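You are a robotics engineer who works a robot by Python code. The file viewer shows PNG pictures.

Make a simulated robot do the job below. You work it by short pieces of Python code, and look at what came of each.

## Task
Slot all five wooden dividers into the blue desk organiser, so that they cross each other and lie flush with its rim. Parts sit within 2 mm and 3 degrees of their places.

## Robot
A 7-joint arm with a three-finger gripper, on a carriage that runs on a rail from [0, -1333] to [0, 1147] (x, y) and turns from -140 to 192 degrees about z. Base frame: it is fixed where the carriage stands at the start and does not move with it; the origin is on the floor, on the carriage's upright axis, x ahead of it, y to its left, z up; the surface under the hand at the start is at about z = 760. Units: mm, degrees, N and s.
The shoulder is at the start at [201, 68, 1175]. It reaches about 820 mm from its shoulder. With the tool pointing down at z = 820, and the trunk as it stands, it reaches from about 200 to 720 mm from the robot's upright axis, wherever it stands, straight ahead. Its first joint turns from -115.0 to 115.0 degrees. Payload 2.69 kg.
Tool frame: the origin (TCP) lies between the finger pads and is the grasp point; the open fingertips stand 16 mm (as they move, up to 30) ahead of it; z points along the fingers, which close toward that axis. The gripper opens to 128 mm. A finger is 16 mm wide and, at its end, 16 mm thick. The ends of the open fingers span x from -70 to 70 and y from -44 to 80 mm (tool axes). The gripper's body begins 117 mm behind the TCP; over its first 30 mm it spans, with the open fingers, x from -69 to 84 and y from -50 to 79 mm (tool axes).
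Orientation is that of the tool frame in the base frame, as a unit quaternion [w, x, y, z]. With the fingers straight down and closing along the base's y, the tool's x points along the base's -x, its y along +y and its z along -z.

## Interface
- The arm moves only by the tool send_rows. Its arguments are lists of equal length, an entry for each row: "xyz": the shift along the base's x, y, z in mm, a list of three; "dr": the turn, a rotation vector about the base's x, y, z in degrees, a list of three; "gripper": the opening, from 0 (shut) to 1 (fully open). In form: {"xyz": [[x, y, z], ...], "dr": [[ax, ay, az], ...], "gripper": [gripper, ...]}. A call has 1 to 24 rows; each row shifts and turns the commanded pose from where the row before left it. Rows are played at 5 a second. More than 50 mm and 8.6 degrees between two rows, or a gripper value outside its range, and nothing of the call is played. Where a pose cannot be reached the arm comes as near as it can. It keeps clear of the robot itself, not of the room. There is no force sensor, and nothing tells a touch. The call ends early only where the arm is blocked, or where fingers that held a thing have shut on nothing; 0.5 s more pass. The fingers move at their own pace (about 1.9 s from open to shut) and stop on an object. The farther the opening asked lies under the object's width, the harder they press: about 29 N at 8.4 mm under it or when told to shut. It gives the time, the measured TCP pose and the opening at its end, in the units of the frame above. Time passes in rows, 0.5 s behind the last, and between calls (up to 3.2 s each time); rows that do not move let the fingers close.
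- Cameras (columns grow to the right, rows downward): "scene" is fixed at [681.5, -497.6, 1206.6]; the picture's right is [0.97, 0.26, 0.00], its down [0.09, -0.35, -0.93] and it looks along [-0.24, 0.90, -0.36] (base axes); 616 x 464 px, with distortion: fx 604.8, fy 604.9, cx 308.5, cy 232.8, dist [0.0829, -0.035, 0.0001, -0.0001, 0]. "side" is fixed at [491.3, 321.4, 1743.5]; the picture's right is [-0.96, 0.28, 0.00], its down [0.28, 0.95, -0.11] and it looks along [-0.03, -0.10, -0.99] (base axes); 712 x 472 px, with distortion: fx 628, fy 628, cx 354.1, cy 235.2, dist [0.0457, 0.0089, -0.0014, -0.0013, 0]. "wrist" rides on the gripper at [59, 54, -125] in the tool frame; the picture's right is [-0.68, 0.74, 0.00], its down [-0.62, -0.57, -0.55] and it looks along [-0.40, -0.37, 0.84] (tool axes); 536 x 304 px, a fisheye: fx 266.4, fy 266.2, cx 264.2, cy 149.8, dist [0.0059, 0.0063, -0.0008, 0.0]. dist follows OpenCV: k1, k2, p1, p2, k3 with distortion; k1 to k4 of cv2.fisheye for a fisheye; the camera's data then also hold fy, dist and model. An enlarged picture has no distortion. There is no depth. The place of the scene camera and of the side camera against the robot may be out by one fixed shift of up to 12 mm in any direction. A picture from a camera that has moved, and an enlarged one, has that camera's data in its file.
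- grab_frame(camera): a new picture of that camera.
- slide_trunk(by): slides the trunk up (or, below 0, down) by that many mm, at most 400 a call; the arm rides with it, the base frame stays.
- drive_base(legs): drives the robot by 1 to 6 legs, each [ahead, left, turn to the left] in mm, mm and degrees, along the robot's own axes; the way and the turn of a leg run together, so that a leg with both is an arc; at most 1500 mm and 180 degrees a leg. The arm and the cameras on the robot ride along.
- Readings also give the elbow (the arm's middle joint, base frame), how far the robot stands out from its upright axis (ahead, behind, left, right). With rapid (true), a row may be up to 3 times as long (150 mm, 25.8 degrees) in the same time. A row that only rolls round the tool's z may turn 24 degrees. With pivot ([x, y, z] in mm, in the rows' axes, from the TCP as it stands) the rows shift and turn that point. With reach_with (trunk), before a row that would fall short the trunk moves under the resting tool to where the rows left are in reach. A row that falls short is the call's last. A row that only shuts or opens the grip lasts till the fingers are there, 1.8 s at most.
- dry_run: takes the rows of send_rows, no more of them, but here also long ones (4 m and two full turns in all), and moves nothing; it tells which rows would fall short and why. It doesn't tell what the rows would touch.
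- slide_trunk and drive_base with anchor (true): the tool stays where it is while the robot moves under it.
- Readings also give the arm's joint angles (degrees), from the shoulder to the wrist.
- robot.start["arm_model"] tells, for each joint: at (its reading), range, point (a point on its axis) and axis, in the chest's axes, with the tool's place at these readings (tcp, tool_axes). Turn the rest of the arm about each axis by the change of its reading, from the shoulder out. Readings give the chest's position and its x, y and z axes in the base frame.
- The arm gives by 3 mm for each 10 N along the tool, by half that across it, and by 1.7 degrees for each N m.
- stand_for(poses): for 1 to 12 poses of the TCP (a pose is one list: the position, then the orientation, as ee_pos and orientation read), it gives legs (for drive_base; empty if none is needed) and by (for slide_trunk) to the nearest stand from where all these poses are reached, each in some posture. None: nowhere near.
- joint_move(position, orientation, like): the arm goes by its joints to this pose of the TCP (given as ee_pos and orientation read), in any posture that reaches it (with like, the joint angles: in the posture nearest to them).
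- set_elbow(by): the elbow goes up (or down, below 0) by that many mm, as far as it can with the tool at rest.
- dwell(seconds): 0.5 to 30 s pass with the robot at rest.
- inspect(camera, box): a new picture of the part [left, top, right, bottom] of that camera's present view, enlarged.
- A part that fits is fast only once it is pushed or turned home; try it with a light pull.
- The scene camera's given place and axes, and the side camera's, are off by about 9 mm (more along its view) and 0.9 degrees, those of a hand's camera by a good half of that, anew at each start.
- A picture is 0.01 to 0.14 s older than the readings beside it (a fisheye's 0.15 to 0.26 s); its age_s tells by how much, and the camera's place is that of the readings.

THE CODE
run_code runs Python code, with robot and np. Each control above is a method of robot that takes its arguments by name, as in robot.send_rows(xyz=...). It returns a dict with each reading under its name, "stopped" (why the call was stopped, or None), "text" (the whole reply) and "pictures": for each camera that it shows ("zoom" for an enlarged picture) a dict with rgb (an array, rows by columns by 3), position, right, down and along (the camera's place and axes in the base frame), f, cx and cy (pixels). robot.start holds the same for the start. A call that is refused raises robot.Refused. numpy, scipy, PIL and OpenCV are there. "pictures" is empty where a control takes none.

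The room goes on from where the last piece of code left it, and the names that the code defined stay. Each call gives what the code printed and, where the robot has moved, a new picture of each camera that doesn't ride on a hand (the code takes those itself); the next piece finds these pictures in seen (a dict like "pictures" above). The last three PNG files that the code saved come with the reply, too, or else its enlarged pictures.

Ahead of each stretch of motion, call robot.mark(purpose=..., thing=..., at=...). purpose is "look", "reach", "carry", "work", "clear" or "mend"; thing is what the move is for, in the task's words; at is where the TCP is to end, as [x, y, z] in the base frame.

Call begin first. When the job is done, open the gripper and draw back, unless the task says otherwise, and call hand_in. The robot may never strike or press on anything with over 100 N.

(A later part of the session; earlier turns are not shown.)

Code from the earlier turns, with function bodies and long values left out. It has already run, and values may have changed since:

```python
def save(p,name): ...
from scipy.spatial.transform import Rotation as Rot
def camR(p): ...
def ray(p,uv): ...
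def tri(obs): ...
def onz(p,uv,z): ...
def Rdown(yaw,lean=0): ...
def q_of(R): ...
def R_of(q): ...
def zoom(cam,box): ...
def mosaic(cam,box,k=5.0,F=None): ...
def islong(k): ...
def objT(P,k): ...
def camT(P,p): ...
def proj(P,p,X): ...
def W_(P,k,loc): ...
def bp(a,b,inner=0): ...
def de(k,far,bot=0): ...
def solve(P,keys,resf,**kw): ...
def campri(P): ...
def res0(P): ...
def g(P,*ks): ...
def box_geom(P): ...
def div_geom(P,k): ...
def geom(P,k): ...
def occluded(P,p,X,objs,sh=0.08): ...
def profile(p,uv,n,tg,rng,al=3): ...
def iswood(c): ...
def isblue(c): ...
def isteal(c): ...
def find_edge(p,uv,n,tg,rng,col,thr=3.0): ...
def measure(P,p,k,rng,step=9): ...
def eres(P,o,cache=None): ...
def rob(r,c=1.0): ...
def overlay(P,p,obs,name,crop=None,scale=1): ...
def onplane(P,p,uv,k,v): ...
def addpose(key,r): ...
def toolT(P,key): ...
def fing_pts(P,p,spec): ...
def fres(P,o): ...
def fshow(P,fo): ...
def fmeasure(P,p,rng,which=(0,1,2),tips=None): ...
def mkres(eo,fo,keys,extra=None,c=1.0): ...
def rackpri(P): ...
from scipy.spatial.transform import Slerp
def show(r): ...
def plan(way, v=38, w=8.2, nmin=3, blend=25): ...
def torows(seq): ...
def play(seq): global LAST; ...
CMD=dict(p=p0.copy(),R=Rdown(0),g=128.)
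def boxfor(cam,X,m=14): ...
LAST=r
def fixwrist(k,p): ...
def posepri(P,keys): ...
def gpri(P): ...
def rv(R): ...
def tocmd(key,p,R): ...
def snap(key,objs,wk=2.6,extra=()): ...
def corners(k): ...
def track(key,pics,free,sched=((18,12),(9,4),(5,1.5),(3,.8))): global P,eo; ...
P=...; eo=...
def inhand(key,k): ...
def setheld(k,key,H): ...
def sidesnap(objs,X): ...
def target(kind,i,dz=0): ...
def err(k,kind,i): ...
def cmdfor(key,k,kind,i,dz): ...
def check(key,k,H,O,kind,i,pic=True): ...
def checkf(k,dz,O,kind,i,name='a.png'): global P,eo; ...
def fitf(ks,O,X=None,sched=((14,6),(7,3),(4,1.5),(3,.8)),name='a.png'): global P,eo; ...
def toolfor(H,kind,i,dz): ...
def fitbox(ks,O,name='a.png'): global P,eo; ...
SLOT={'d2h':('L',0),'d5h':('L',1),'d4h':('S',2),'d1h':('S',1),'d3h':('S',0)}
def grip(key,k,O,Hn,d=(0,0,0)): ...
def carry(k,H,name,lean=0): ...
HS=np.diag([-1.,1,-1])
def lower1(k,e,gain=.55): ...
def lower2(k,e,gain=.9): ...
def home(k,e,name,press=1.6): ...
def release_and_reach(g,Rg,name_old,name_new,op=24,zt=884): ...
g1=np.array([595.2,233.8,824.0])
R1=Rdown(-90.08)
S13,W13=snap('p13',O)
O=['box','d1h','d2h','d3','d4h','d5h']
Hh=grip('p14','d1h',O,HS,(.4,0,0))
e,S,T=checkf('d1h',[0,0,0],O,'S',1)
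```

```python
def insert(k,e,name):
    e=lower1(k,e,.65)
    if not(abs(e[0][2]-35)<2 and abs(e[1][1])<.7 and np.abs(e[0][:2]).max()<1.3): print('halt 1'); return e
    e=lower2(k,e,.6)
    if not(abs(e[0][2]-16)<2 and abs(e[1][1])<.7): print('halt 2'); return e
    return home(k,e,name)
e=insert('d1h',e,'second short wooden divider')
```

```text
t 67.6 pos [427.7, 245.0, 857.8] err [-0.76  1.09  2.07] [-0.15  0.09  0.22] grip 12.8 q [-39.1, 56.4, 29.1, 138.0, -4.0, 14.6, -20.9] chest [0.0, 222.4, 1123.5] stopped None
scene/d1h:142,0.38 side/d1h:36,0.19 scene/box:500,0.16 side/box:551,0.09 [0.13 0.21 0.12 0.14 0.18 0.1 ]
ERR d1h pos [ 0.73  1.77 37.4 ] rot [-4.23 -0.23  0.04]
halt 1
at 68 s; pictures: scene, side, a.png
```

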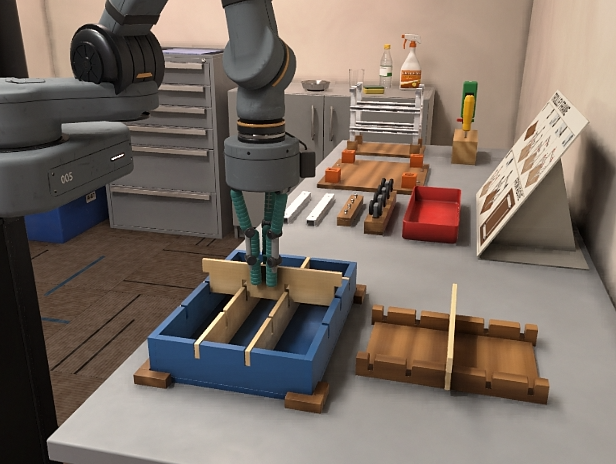

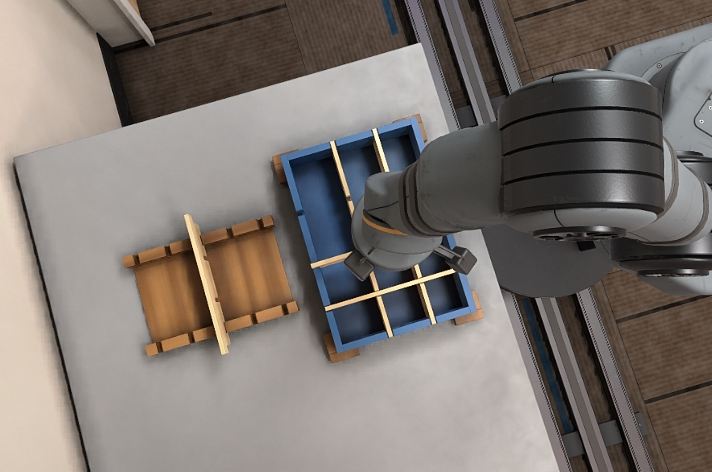

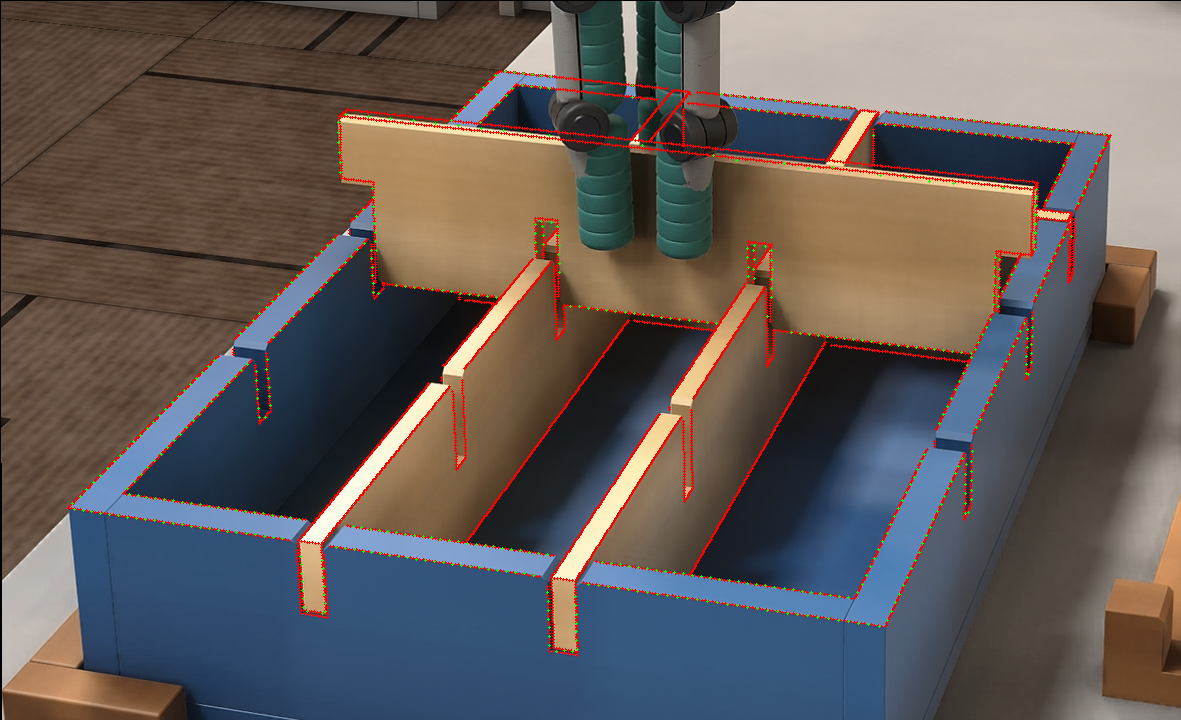

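```python
Hh=(HS,np.array([-6.9,3.42,3.0]))
def check2(key,k,H):
    addpose(key,LAST); setheld(k,key,H)
    X=np.vstack([corners(k),corners('box')])
    S,W=snap(key,O,extra=X); T=sidesnap(O,X)
    track(key,[dict(W,objs=[o for o in O if o!=k])],[],sched=((14,8),(7,3),(4,1)))
    setheld(k,key,H)
    track(key,[S,W,T],[k],sched=((3.5,1.2),(2.5,.7)))
    e=err(k,*SLOT[k]); overlay(P,S,eo,'a.png'); overlay(P,W,eo,'b.png')
    return e
e=check2('p16','d1h',Hh)
```

```text
wrist/box:468,0.31 wrist/d2h:186,0.63 wrist/d3:75,0.19 wrist/d4h:53,0.27 wrist/d5h:119,0.54
tool [428.   244.66 859.07] minus cmd [-0.46  0.76  3.33] [-0.05  0.17  0.19] minus read [0.45 0.31 1.09 0.09 0.1  0.04] sd [0.03 0.05 0.04 0.02 0.02 0.01]
scene/box:499,0.15 scene/d1h:174,0.18 scene/d2h:86,0.47 scene/d4h:5,0.07 scene/d5h:121,0.31 wrist/box:468,0.30 wrist/d1h:91,0.20 wrist/d2h:183,0.69 wrist/d3:76,0.17 wrist/d4h:52,0.22 wrist/d5h:119,0.51 side/box:550,0.09 side/d1h:34,0.22 side/d2h:83,0.56 side/d4h:109,0.08 side/d5h:150,0.27
tool [428.03 244.69 859.06] minus cmd [-0.43  0.78  3.33] [-0.06  0.17  0.19] minus read [0.48 0.33 1.08 0.08 0.1  0.03] sd [0.03 0.05 0.04 0.02 0.02 0.01]
d1h [435.22 248.05 855.39   0.22  -0.24  -0.12] sd [0.06 0.06 0.05 0.04 0.08 0.04] in hand [-7.2   3.35  3.68] u [-57.3    0.02   0.03] w [ -0.03   0.11 -57.3 ]
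ERR d1h pos [ 0.34  1.28 36.07] rot [-0.24 -0.12  0.29]
at 68 s; pictures: a.png, b.png
```

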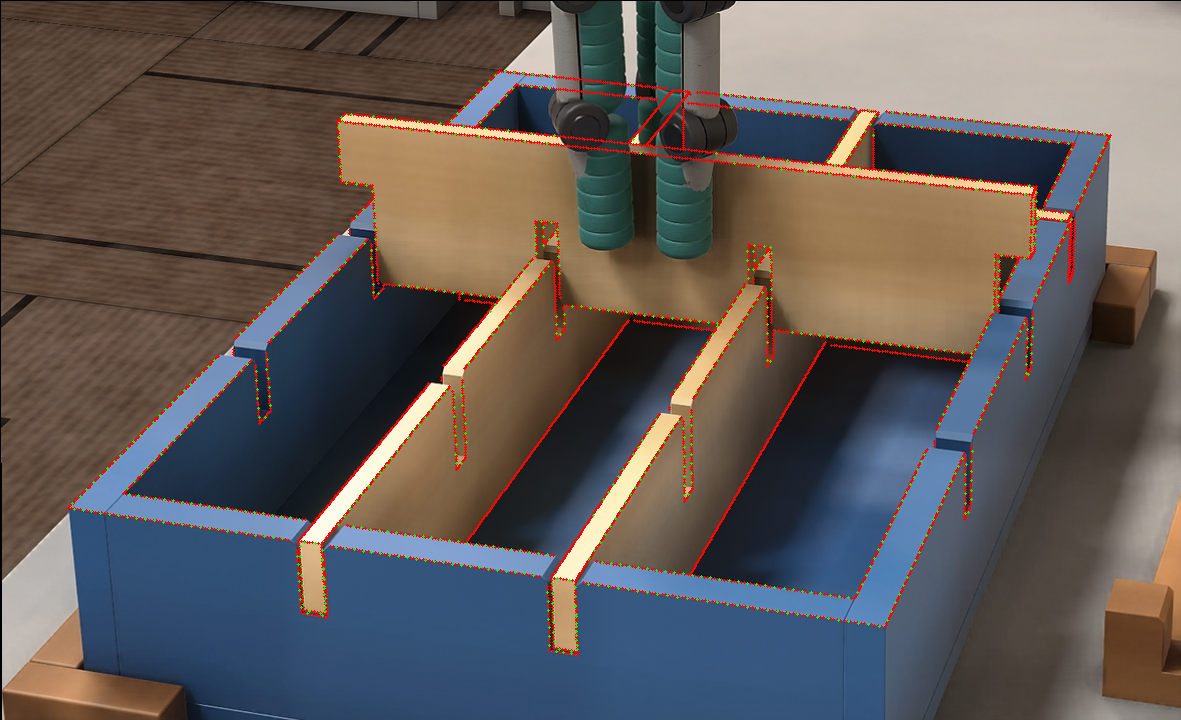

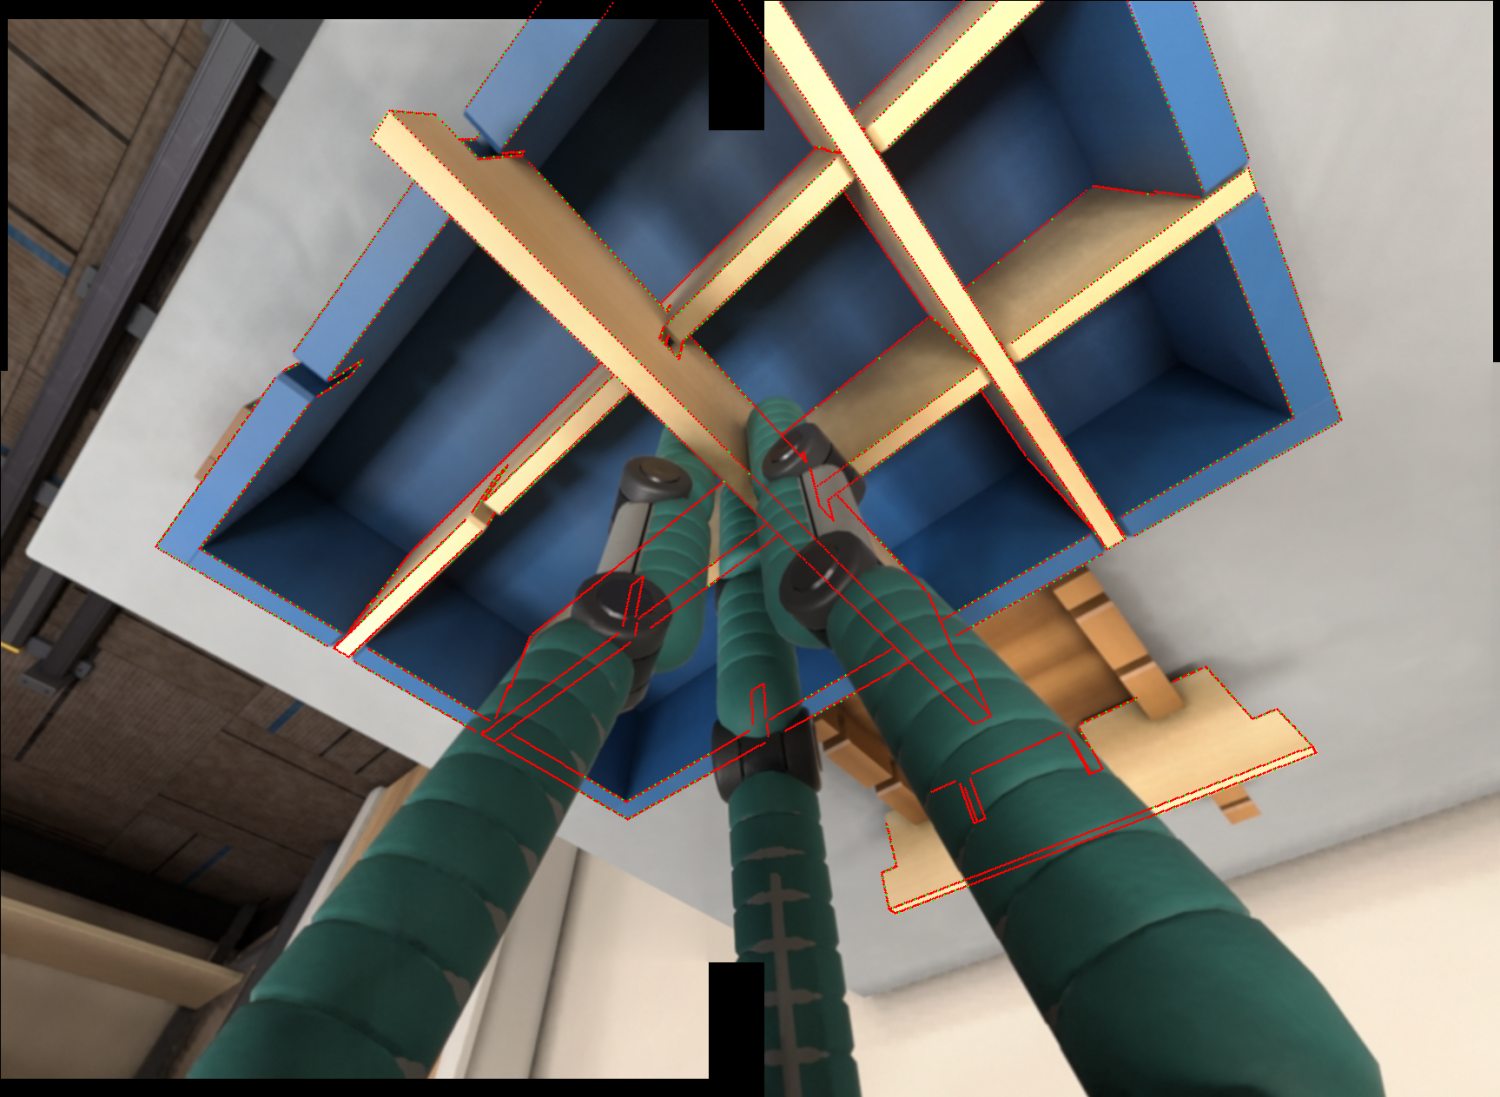

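```python
NK=[20]
def nk(): NK[0]+=1; return 'p%d'%NK[0]
def lower(k,e,to,fr,gain):
    c=CMD['p'].copy(); Rc=Rot.from_rotvec(-.5*e[1],degrees=True).as_matrix()@CMD['R']; d=-np.array(gain)*e[0]*[1,1,0]; Z=e[0][2]-to
    play([(c+d+[0,0,-Z*f],Rc,0) for f in fr])
    return check2(nk(),k,Hh)
def home2(k,e,name):
    robot.mark(purpose='work',thing=name,at=[float(x) for x in toolfor(Hh,*SLOT[k],0)[0]])
    return lower(k,e,-1.6,(.2,.52,.82,1,1),.5)
e=lower('d1h',e,16,(.06,.22,.47,.75,1,1),[.5,.9,0])
if abs(e[0][2]-16)<2.2 and abs(e[1][1])<.7: e=home2('d1h',e,'second short wooden divider')
```

```text
t 69.0 pos [428.4, 244.4, 838.3] err [0.11 1.64 2.64] [-0.04 -0.2   0.03] grip 12.8 q [-42.5, 61.2, 34.1, 136.1, -3.0, 10.9, -21.0] chest [-0.4, 222.6, 1123.5] stopped None
wrist/box:490,0.14 wrist/d2h:203,0.40 wrist/d3:68,0.13 wrist/d4h:53,0.26 wrist/d5h:119,0.38
tool [427.16 243.53 837.74] minus cmd [-1.13  0.77  2.08] [-0.12  0.07 -0.01] minus read [-1.31 -0.78  0.3  -0.03  0.13  0.03] sd [0.02 0.04 0.03 0.02 0.02 0.01]
scene/box:503,0.15 scene/d1h:87,0.19 scene/d2h:86,0.13 scene/d4h:38,0.07 scene/d5h:129,0.28 wrist/box:492,0.14 wrist/d1h:57,0.27 wrist/d2h:198,0.40 wrist/d3:68,0.13 wrist/d4h:53,0.26 wrist/d5h:120,0.40 side/box:546,0.09 side/d1h:28,0.12 side/d2h:82,0.12 side/d4h:110,0.19 side/d5h:154,0.41
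tool [427.16 243.53 837.75] minus cmd [-1.13  0.77  2.08] [-0.11  0.07 -0.01] minus read [-1.31 -0.78  0.3  -0.02  0.13  0.03] sd [0.02 0.04 0.03 0.02 0.02 0.01]
d1h [434.57 246.84 834.56  -0.17  -0.28  -0.11] sd [0.09 0.06 0.06 0.04 0.1  0.05] in hand [-7.39  3.34  3.2 ] u [-57.3   -0.02   0.09] w [ -0.09   0.21 -57.3 ]
ERR d1h pos [-0.31  0.07 15.24] rot [-0.28 -0.11 -0.1 ]
t 70.2 pos [428.8, 243.4, 822.7] err [0.36 0.68 3.88] [ 0.04  0.09 -0.02] grip 12.8 q [-42.2, 61.2, 37.6, 135.4, 0.9, 8.1, -23.7] chest [-0.9, 222.7, 1123.6] stopped None
wrist/box:512,0.37 wrist/d2h:204,0.49 wrist/d3:68,0.25 wrist/d4h:61,0.13 wrist/d5h:143,0.38
tool [427.69 243.35 822.29] minus cmd [-0.75  0.62  3.47] [ 0.17  0.08 -0.04] minus read [-0.56  0.74 -0.02  0.09 -0.05  0.03] sd [0.02 0.03 0.03 0.02 0.02 0.01]
scene/box:501,0.15 scene/d1h:62,0.12 scene/d2h:87,0.47 scene/d4h:39,0.04 scene/d5h:136,0.52 wrist/box:513,0.37 wrist/d1h:27,0.12 wrist/d2h:202,0.49 wrist/d3:68,0.21 wrist/d4h:60,0.14 wrist/d5h:144,0.42 side/box:546,0.09 side/d1h:19,0.09 side/d2h:85,0.69 side/d4h:113,0.12 side/d5h:153,0.86
tool [427.69 243.34 822.3 ] minus cmd [-0.75  0.62  3.48] [ 0.18  0.09 -0.04] minus read [-0.56  0.73 -0.01  0.09 -0.05  0.03] sd [0.02 0.03 0.03 0.02 0.02 0.01]
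d1h [435.02 246.91 819.25  -0.06   0.36   0.  ] sd [0.09 0.06 0.07 0.05 0.34 0.06] in hand [-7.32  3.57  3.08] u [-57.3    0.07   0.12] w [ -0.12   0.01 -57.3 ]
ERR d1h pos [ 0.14  0.14 -0.07] rot [ 0.36 -0.    0.01]
at 70 s; pictures: scene, side, a.png, b.png
```

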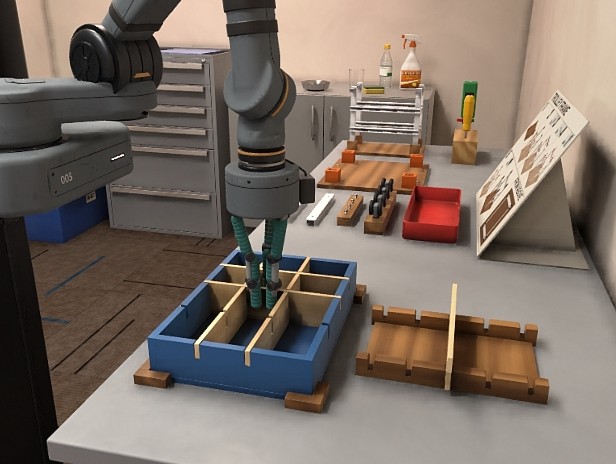

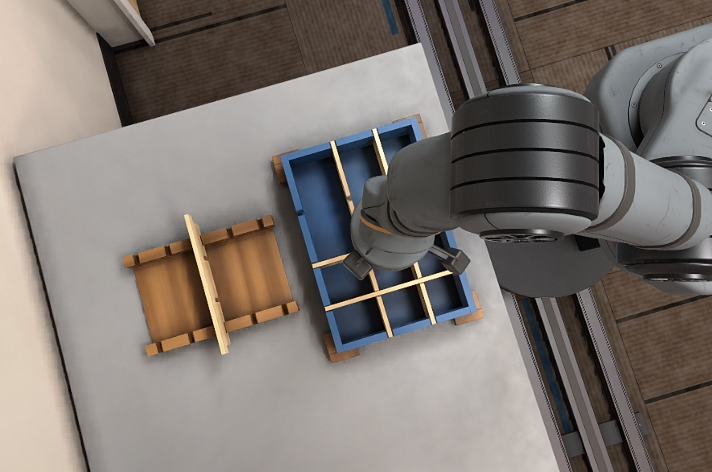

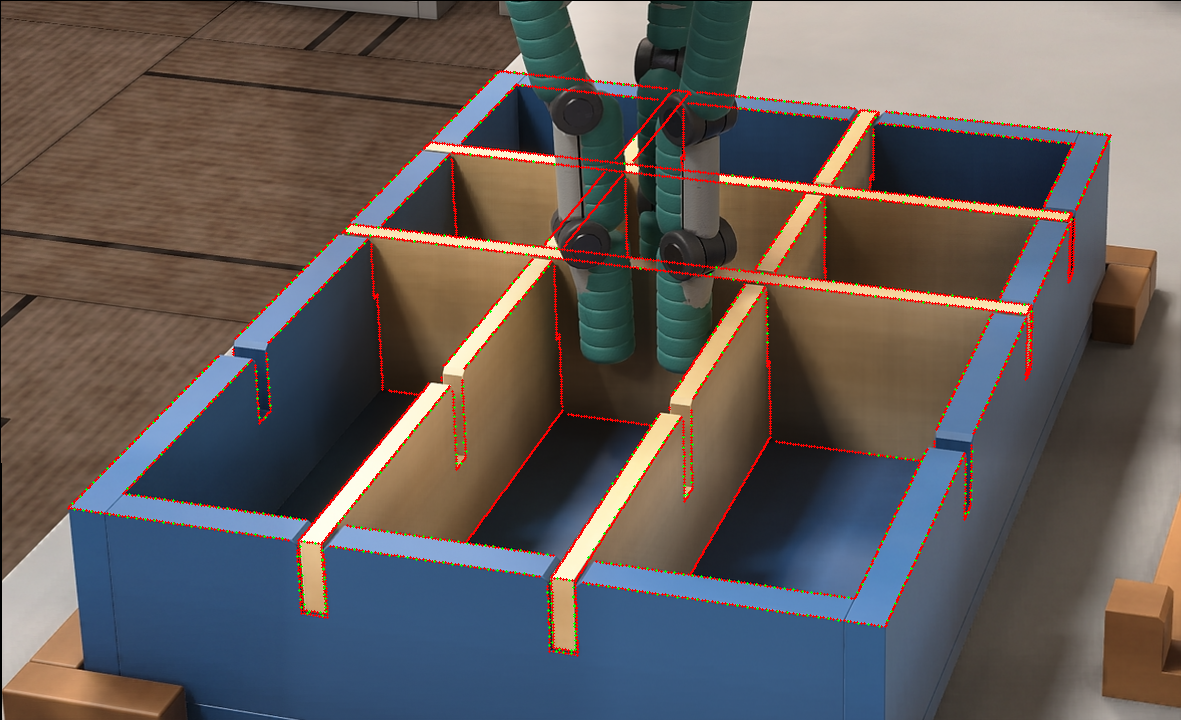

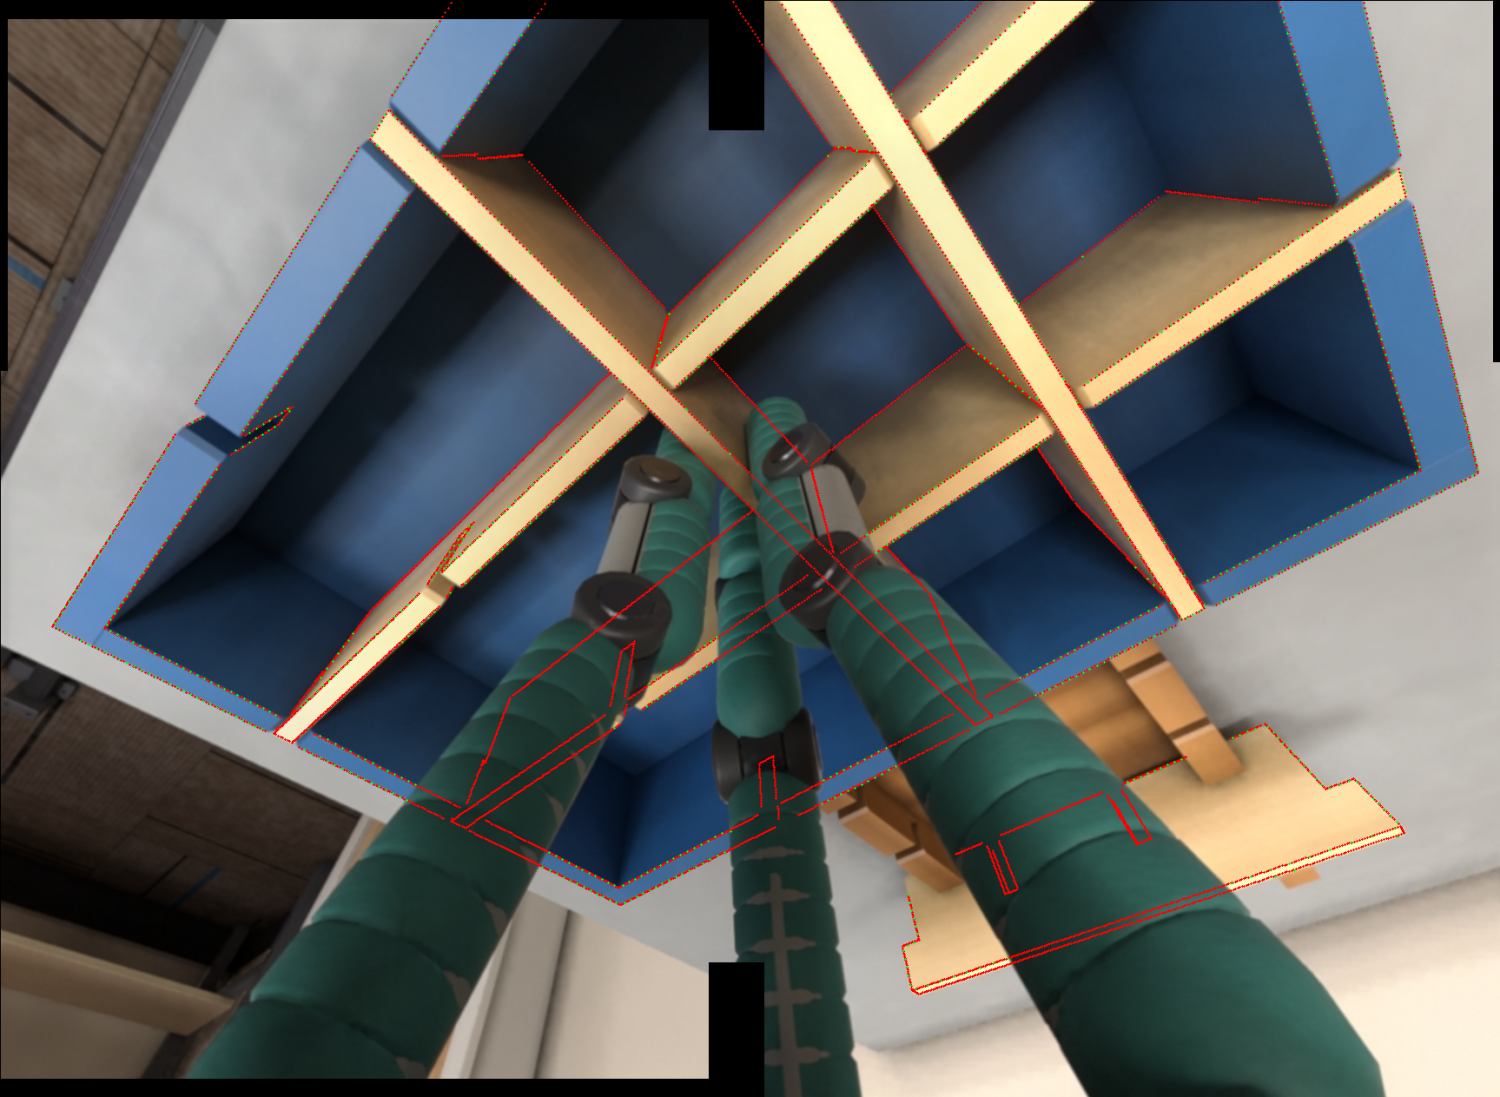

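```python
g3=np.array([698.3,218.9,823.5]); R3=Rdown(89.92)
r=release_and_reach(g3,R3,'second short wooden divider','third short wooden divider')
key=nk(); S_,W13=snap(key,O)
S,T=fitbox(['d2h','d5h','d4h','d1h'],O)
track(key,[W13],[])
```

```text
19 every row is in reach
t 71.9 pos [429.4, 240.0, 858.8] err [ 0.96 -1.22 -0.27] [ 0.27  0.09 -0.02] grip 24.2 q [-40.3, 59.4, 29.3, 136.3, -2.6, 16.6, -24.7] chest [-0.3, 222.6, 1123.4] stopped None
t 75.3 pos [697.0, 221.5, 824.0] err [-1.3  2.6  0.5] [0.16 0.16 0.24] grip 35.2 q [-7.7, 10.5, 64.5, 62.0, -16.9, 62.9, -110.0] chest [-0.6, 222.7, 1123.5] stopped None
scene/box:533,0.12 scene/d2h:133,0.15 scene/d5h:141,0.19 scene/d4h:50,0.09 scene/d1h:58,0.09 side/box:401,0.10 side/d2h:83,0.12 side/d5h:86,0.12 side/d4h:131,0.06 side/d1h:58,0.04
box [434.86 226.67 819.32  -0.07]
ERR d2h pos [ 0.03  0.01 -0.13] rot [ 0.01  0.04 -0.05]
ERR d5h pos [ 0.05 -0.02 -0.16] rot [ 0.02  0.04 -0.04]
ERR d4h pos [-0.2  -0.44 -0.1 ] rot [-0.1  -0.02  0.  ]
ERR d1h pos [ 0.2   0.11 -0.06] rot [ 0.12 -0.03 -0.01]
wrist/box:24,0.31 wrist/d1h:17,0.51 wrist/d3:113,0.17
tool [696.7  219.95 824.24] minus cmd [-1.6   1.05  0.74] [-0.02  0.31  0.09] minus read [ 0.25 -0.86 -0.08 -0.11  0.14 -0.12] sd [0.12 0.11 0.24 0.11 0.1  0.02]
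at 75 s; pictures: scene, side, a.png
```

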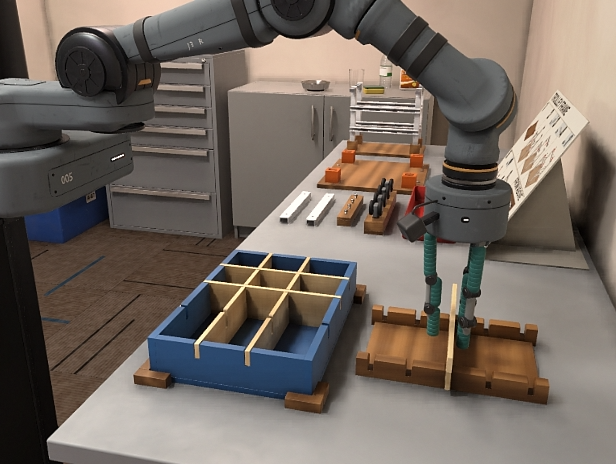

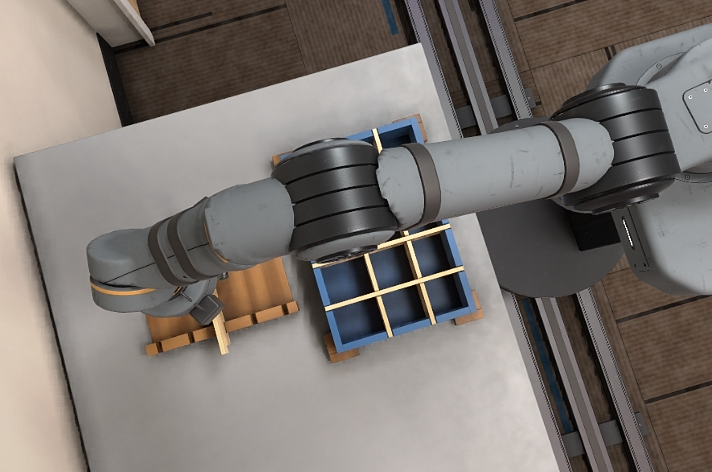

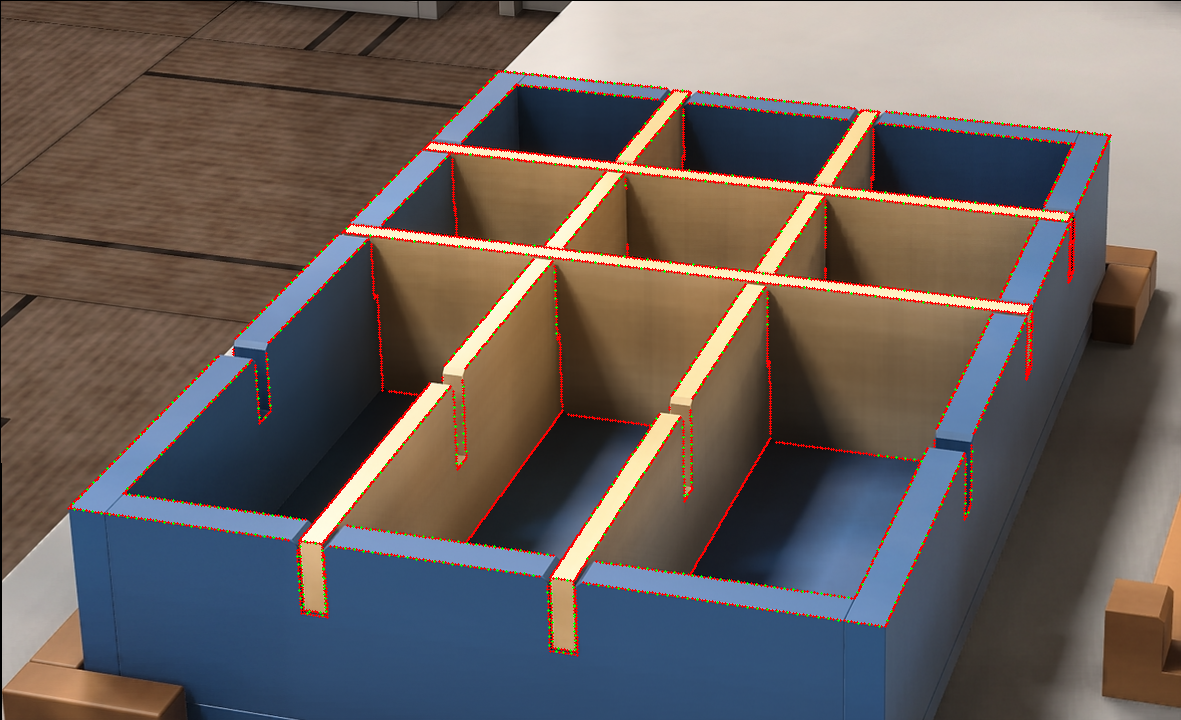

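```python
P['d3h']=P['d3'].copy(); O=['box','d1h','d2h','d3h','d4h','d5h']
def grip(key,k,O,Hn,d=(0,0,0)):
    c=CMD['p']+d; Rc=CMD['R']; r=play([(c,Rc,22),(c,Rc,0)])
    S,W=snap(key,O,extra=corners(k))
    track(key,[W],[],sched=((14,8),(7,3),(4,1)))
    track(key,[S,W],[k],sched=((7,3),(4,1.5),(3,.8))); overlay(P,S,eo,'c.png')
    H=inhand(key,k); return Hn,np.array([H[1][0],3.45,H[1][2]])
Hh=grip(nk(),'d3h',O,HS,(1.2,-1.0,0)); print(Hh[1],LAST['grip_width'])
assert 12<LAST['grip_width']<14.2 and abs(P['d3h'][4])<4 and abs(Hh[1][0]+7.5)<2.5 and abs(Hh[1][2]-3)<3
r=carry('d3h',Hh,'third short wooden divider')
key=nk(); e=check2(key,'d3h',Hh); Hh=(HS,inhand(key,'d3h')[1])
```

```text
t 76.1 pos [698.5, 218.2, 824.8] err [-1.   0.3  1.3] [0.16 0.16 0.24] grip 13.0 q [-7.4, 10.3, 64.8, 61.2, -17.0, 63.4, -110.2] chest [-0.4, 222.6, 1123.4] stopped None
wrist/box:16,0.35 wrist/d1h:16,0.43 wrist/d3h:80,0.20
tool [698.41 217.94 824.95] minus cmd [-1.09  0.04  1.45] [0.23 0.2  0.09] minus read [ 0.65 -0.31  0.23  0.16  0.05 -0.06] sd [0.16 0.18 0.28 0.21 0.12 0.02]
scene/d3h:127,0.51 wrist/box:16,0.30 wrist/d1h:14,0.43 wrist/d3h:81,0.12
tool [698.01 218.15 825.25] minus cmd [-1.49  0.25  1.75] [ 0.05 -0.02  0.06] minus read [ 0.26 -0.11  0.53 -0.02 -0.17 -0.09] sd [0.18 0.36 0.42 0.3  0.15 0.11]
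d3h [694.34 226.23 821.42  90.01  -0.27  -0.  ] sd [0.07 0.45 0.32 0.05 0.11 0.11] in hand [-8.08  3.67  3.83] u [-57.3    0.02   0.04] w [ -0.04   0.24 -57.3 ]
[-8.08  3.45  3.83] 13.0
19 every row is in reach
t 80.0 pos [424.9, 163.6, 880.5] err [-1.8   0.38  0.35] [-0.11  0.23  0.07] grip 12.8 q [-28.3, 58.6, 24.7, 135.3, -6.4, 23.2, -35.7] chest [0.4, 223.2, 1122.1] stopped None
wrist/box:318,0.19 wrist/d1h:56,0.34 wrist/d2h:134,0.45 wrist/d4h:40,0.27 wrist/d5h:162,0.46
tool [425.23 163.16 881.35] minus cmd [-1.47 -0.06  1.2 ] [-0.04  0.17 -0.14] minus read [ 0.11 -0.09  0.74  0.11 -0.05 -0.13] sd [0.06 0.08 0.05 0.04 0.04 0.02]
scene/box:444,0.16 scene/d1h:12,0.03 scene/d2h:90,0.22 scene/d3h:228,0.21 scene/d4h:41,0.07 scene/d5h:106,0.28 wrist/box:317,0.15 wrist/d1h:56,0.36 wrist/d2h:134,0.46 wrist/d3h:84,0.17 wrist/d4h:40,0.30 wrist/d5h:162,0.46 side/box:498,0.07 side/d1h:84,0.07 side/d2h:103,0.11 side/d3h:46,0.25 side/d4h:84,0.06 side/d5h:139,0.15
tool [425.26 163.13 881.35] minus cmd [-1.44 -0.09  1.21] [-0.02  0.18 -0.13] minus read [ 0.14 -0.12  0.75  0.12 -0.04 -0.12] sd [0.06 0.07 0.05 0.04 0.04 0.02]
d3h [433.48 166.64 877.73  -0.16  -0.19   0.28] sd [0.05 0.07 0.05 0.03 0.08 0.04] in hand [-8.21  3.54  3.59] u [-57.3    0.04   0.1 ] w [ -0.1    0.16 -57.3 ]
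ERR d3h pos [-1.31 -0.02 58.41] rot [-0.19  0.28 -0.08]
at 80 s; pictures: scene, side, c.png, a.png, b.png
```

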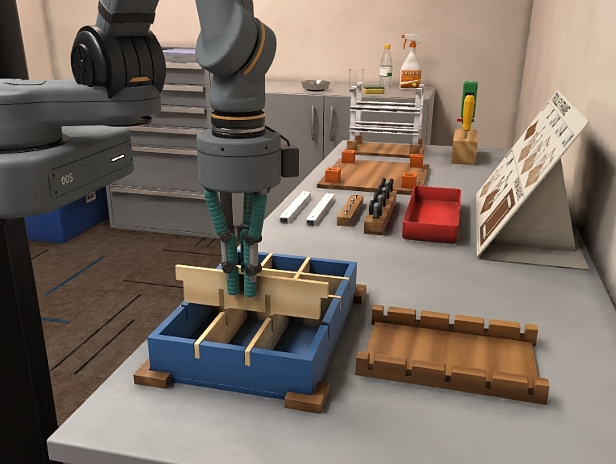

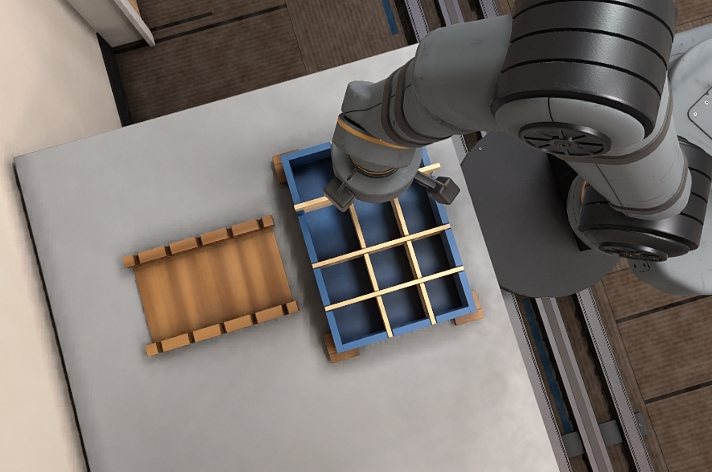

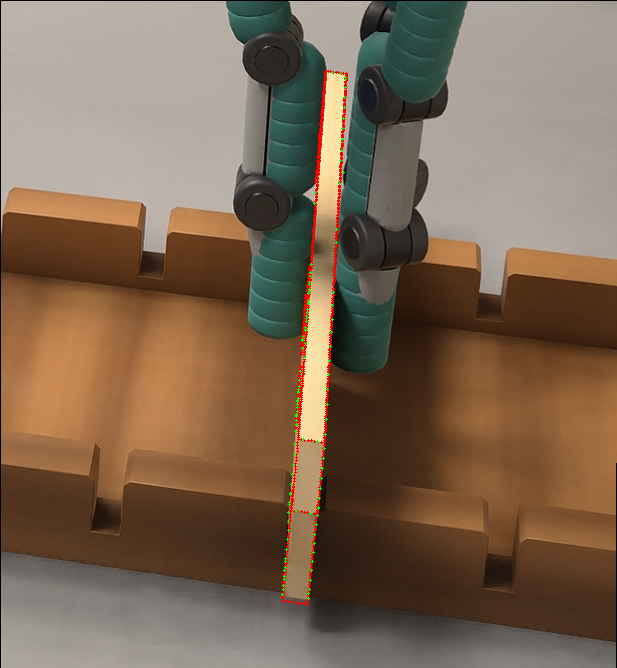

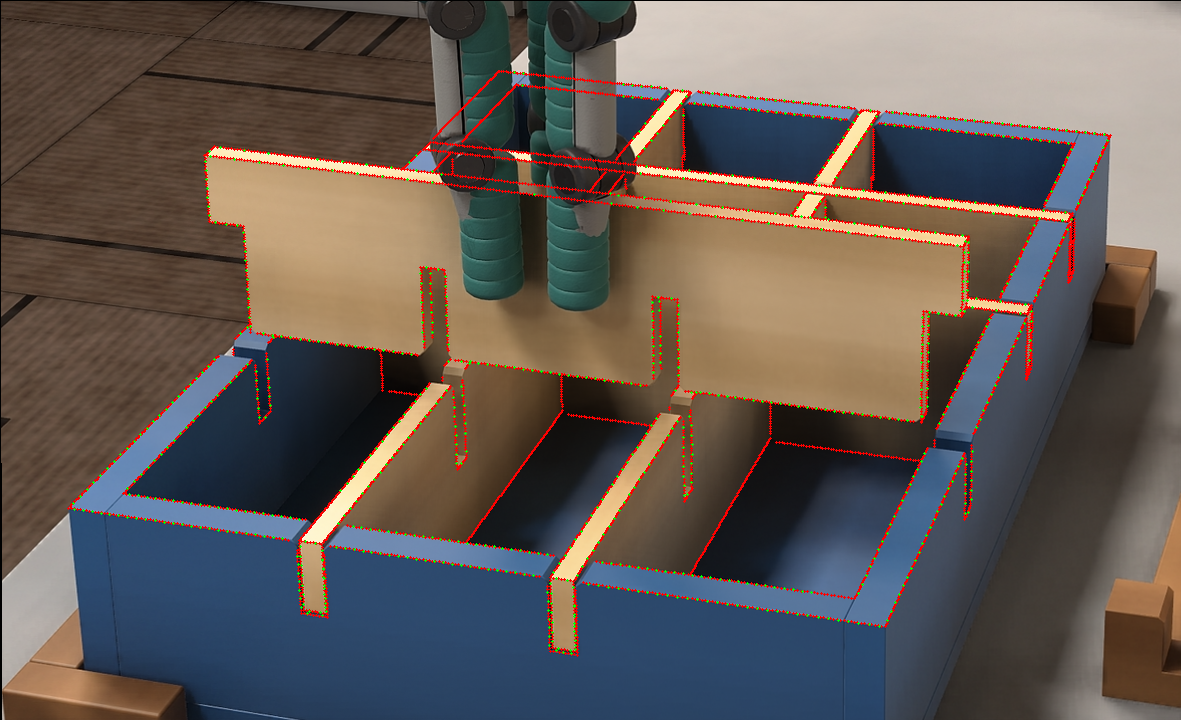

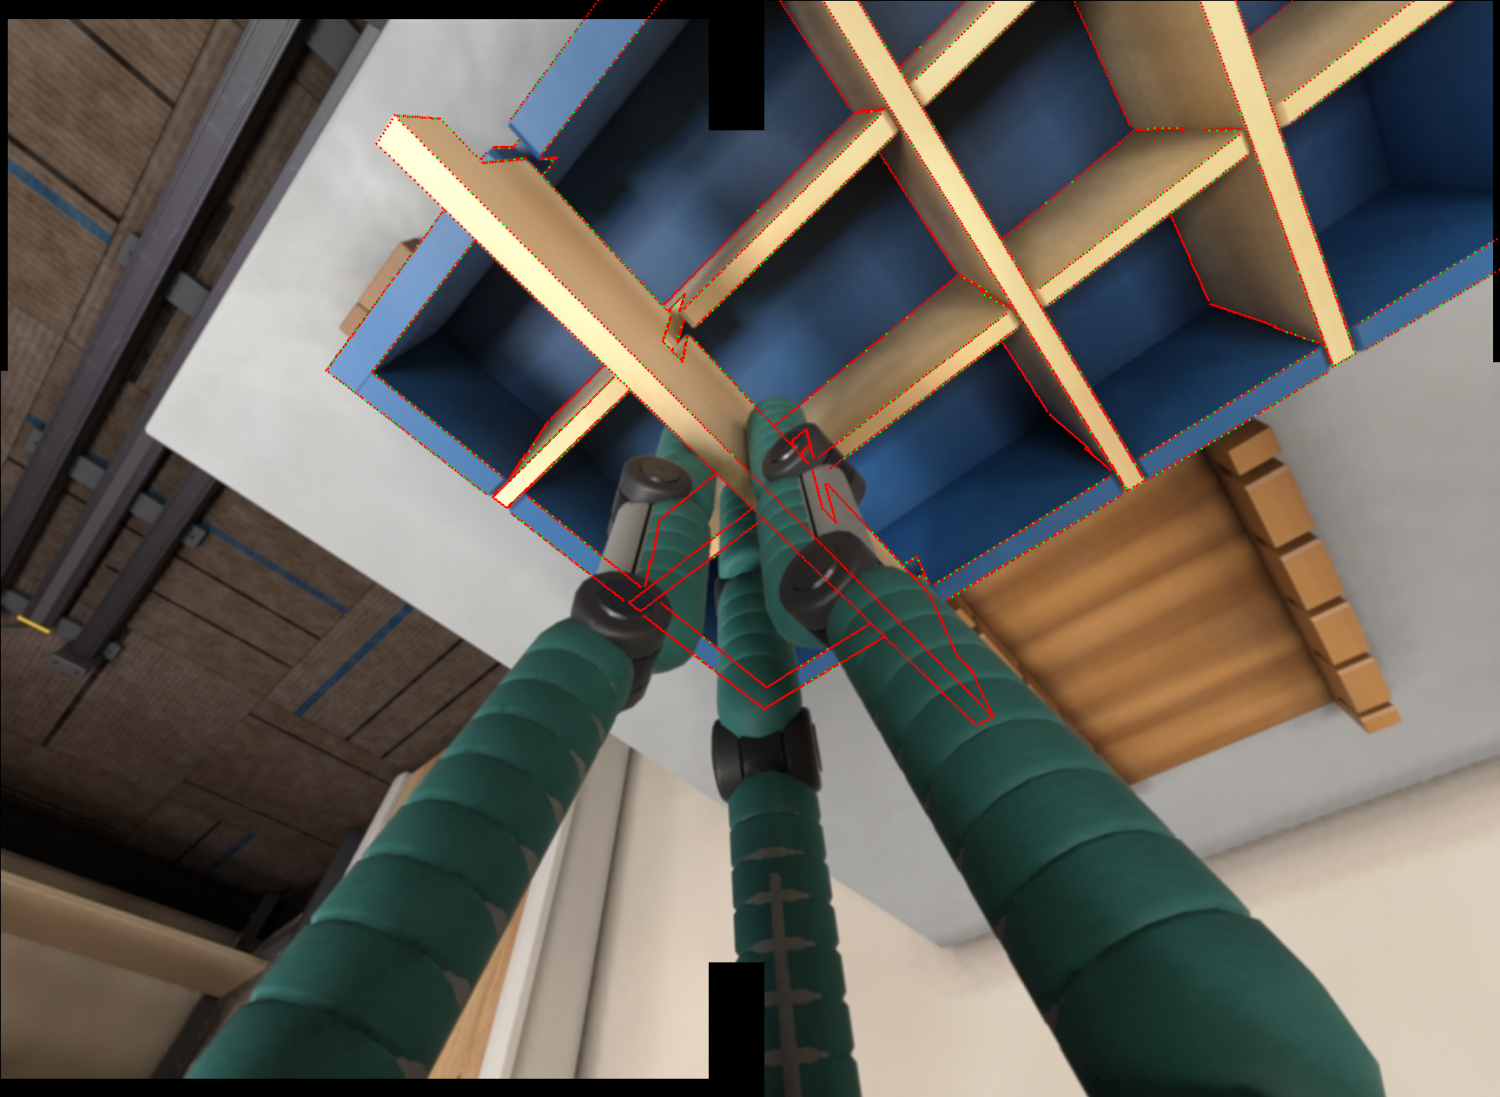

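```python
e=(e[0]+[0,.6,0],e[1])
e=lower('d3h',e,24,(.08,.22,.45,.68,.88,1,1),[.6,.7,0])
if abs(e[0][2]-24)<2.5 and abs(e[1][1])<.7 and np.abs(e[0][:2]).max()<1.4:
    robot.mark(purpose='work',thing='third short wooden divider',at=[float(x) for x in toolfor(Hh,'S',0,0)[0]])
    e=lower('d3h',e,-1.6,(.13,.38,.65,.88,1,1),.6)
```

```text
t 81.9 pos [426.4, 164.8, 849.5] err [-1.08  1.99  3.76] [-0.09 -0.32  0.15] grip 12.8 q [-29.2, 60.0, 31.5, 135.9, -2.5, 14.1, -35.4] chest [0.6, 223.1, 1122.1] stopped None
wrist/box:317,0.21 wrist/d1h:55,0.28 wrist/d2h:129,0.42 wrist/d4h:41,0.25 wrist/d5h:144,0.49
tool [426.43 163.6  849.03] minus cmd [-1.05  0.78  3.3 ] [-0.06 -0.19 -0.03] minus read [ 0.17 -0.46  0.79  0.01  0.06 -0.05] sd [0.03 0.05 0.04 0.03 0.03 0.01]
scene/box:454,0.15 scene/d1h:52,0.06 scene/d2h:72,0.20 scene/d3h:126,0.16 scene/d4h:44,0.07 scene/d5h:113,0.22 wrist/box:317,0.20 wrist/d1h:54,0.28 wrist/d2h:128,0.42 wrist/d3h:68,0.24 wrist/d4h:41,0.25 wrist/d5h:142,0.48 side/box:504,0.07 side/d1h:86,0.07 side/d2h:93,0.08 side/d3h:39,0.16 side/d4h:98,0.05 side/d5h:146,0.14
tool [426.43 163.59 849.04] minus cmd [-1.05  0.78  3.3 ] [-0.06 -0.18 -0.03] minus read [ 0.18 -0.47  0.8   0.01  0.06 -0.05] sd [0.03 0.05 0.04 0.03 0.03 0.01]
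d3h [434.18 166.95 845.39  -0.09  -0.12  -0.27] sd [0.08 0.06 0.05 0.04 0.09 0.04] in hand [-7.73  3.36  3.7 ] u [-57.3   -0.02   0.05] w [ -0.05   0.16 -57.3 ]
ERR d3h pos [-0.6   0.29 26.06] rot [-0.12 -0.27 -0.01]
t 83.2 pos [426.8, 163.0, 822.1] err [-1.04  0.36  4.03] [-0.16 -0.22 -0.2 ] grip 12.8 q [-31.9, 63.5, 38.0, 133.5, -1.4, 9.6, -34.9] chest [-1.6, 223.4, 1122.0] stopped None
wrist/box:316,0.22 wrist/d1h:51,0.16 wrist/d2h:130,0.33 wrist/d4h:5,0.32 wrist/d5h:151,0.53
tool [426.31 163.03 822.8 ] minus cmd [-1.54  0.39  4.73] [ 0.   -0.19 -0.07] minus read [-0.68 -0.01  0.28  0.11 -0.02  0.11] sd [0.02 0.04 0.03 0.03 0.02 0.02]
scene/box:482,0.13 scene/d1h:54,0.06 scene/d2h:69,0.23 scene/d3h:45,0.08 scene/d4h:43,0.07 scene/d5h:136,0.32 wrist/box:316,0.20 wrist/d1h:51,0.15 wrist/d2h:130,0.32 wrist/d3h:17,0.10 wrist/d4h:4,0.19 wrist/d5h:152,0.54 side/box:514,0.07 side/d1h:88,0.07 side/d2h:100,0.25 side/d3h:19,0.21 side/d4h:120,0.06 side/d5h:147,0.24
tool [426.31 163.03 822.8 ] minus cmd [-1.53  0.39  4.73] [-0.   -0.19 -0.08] minus read [-0.68 -0.01  0.28  0.11 -0.02  0.11] sd [0.02 0.04 0.03 0.03 0.03 0.02]
d3h [434.46 166.61 819.3   -0.08  -0.24   0.02] sd [0.2  0.07 0.08 0.07 0.25 0.07] in hand [-8.13  3.58  3.53] u [-57.3    0.02   0.21] w [ -0.21   0.39 -57.3 ]
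ERR d3h pos [-0.32 -0.05 -0.02] rot [-0.24  0.02 -0.01]
at 83 s; pictures: scene, side, a.png, b.png
```

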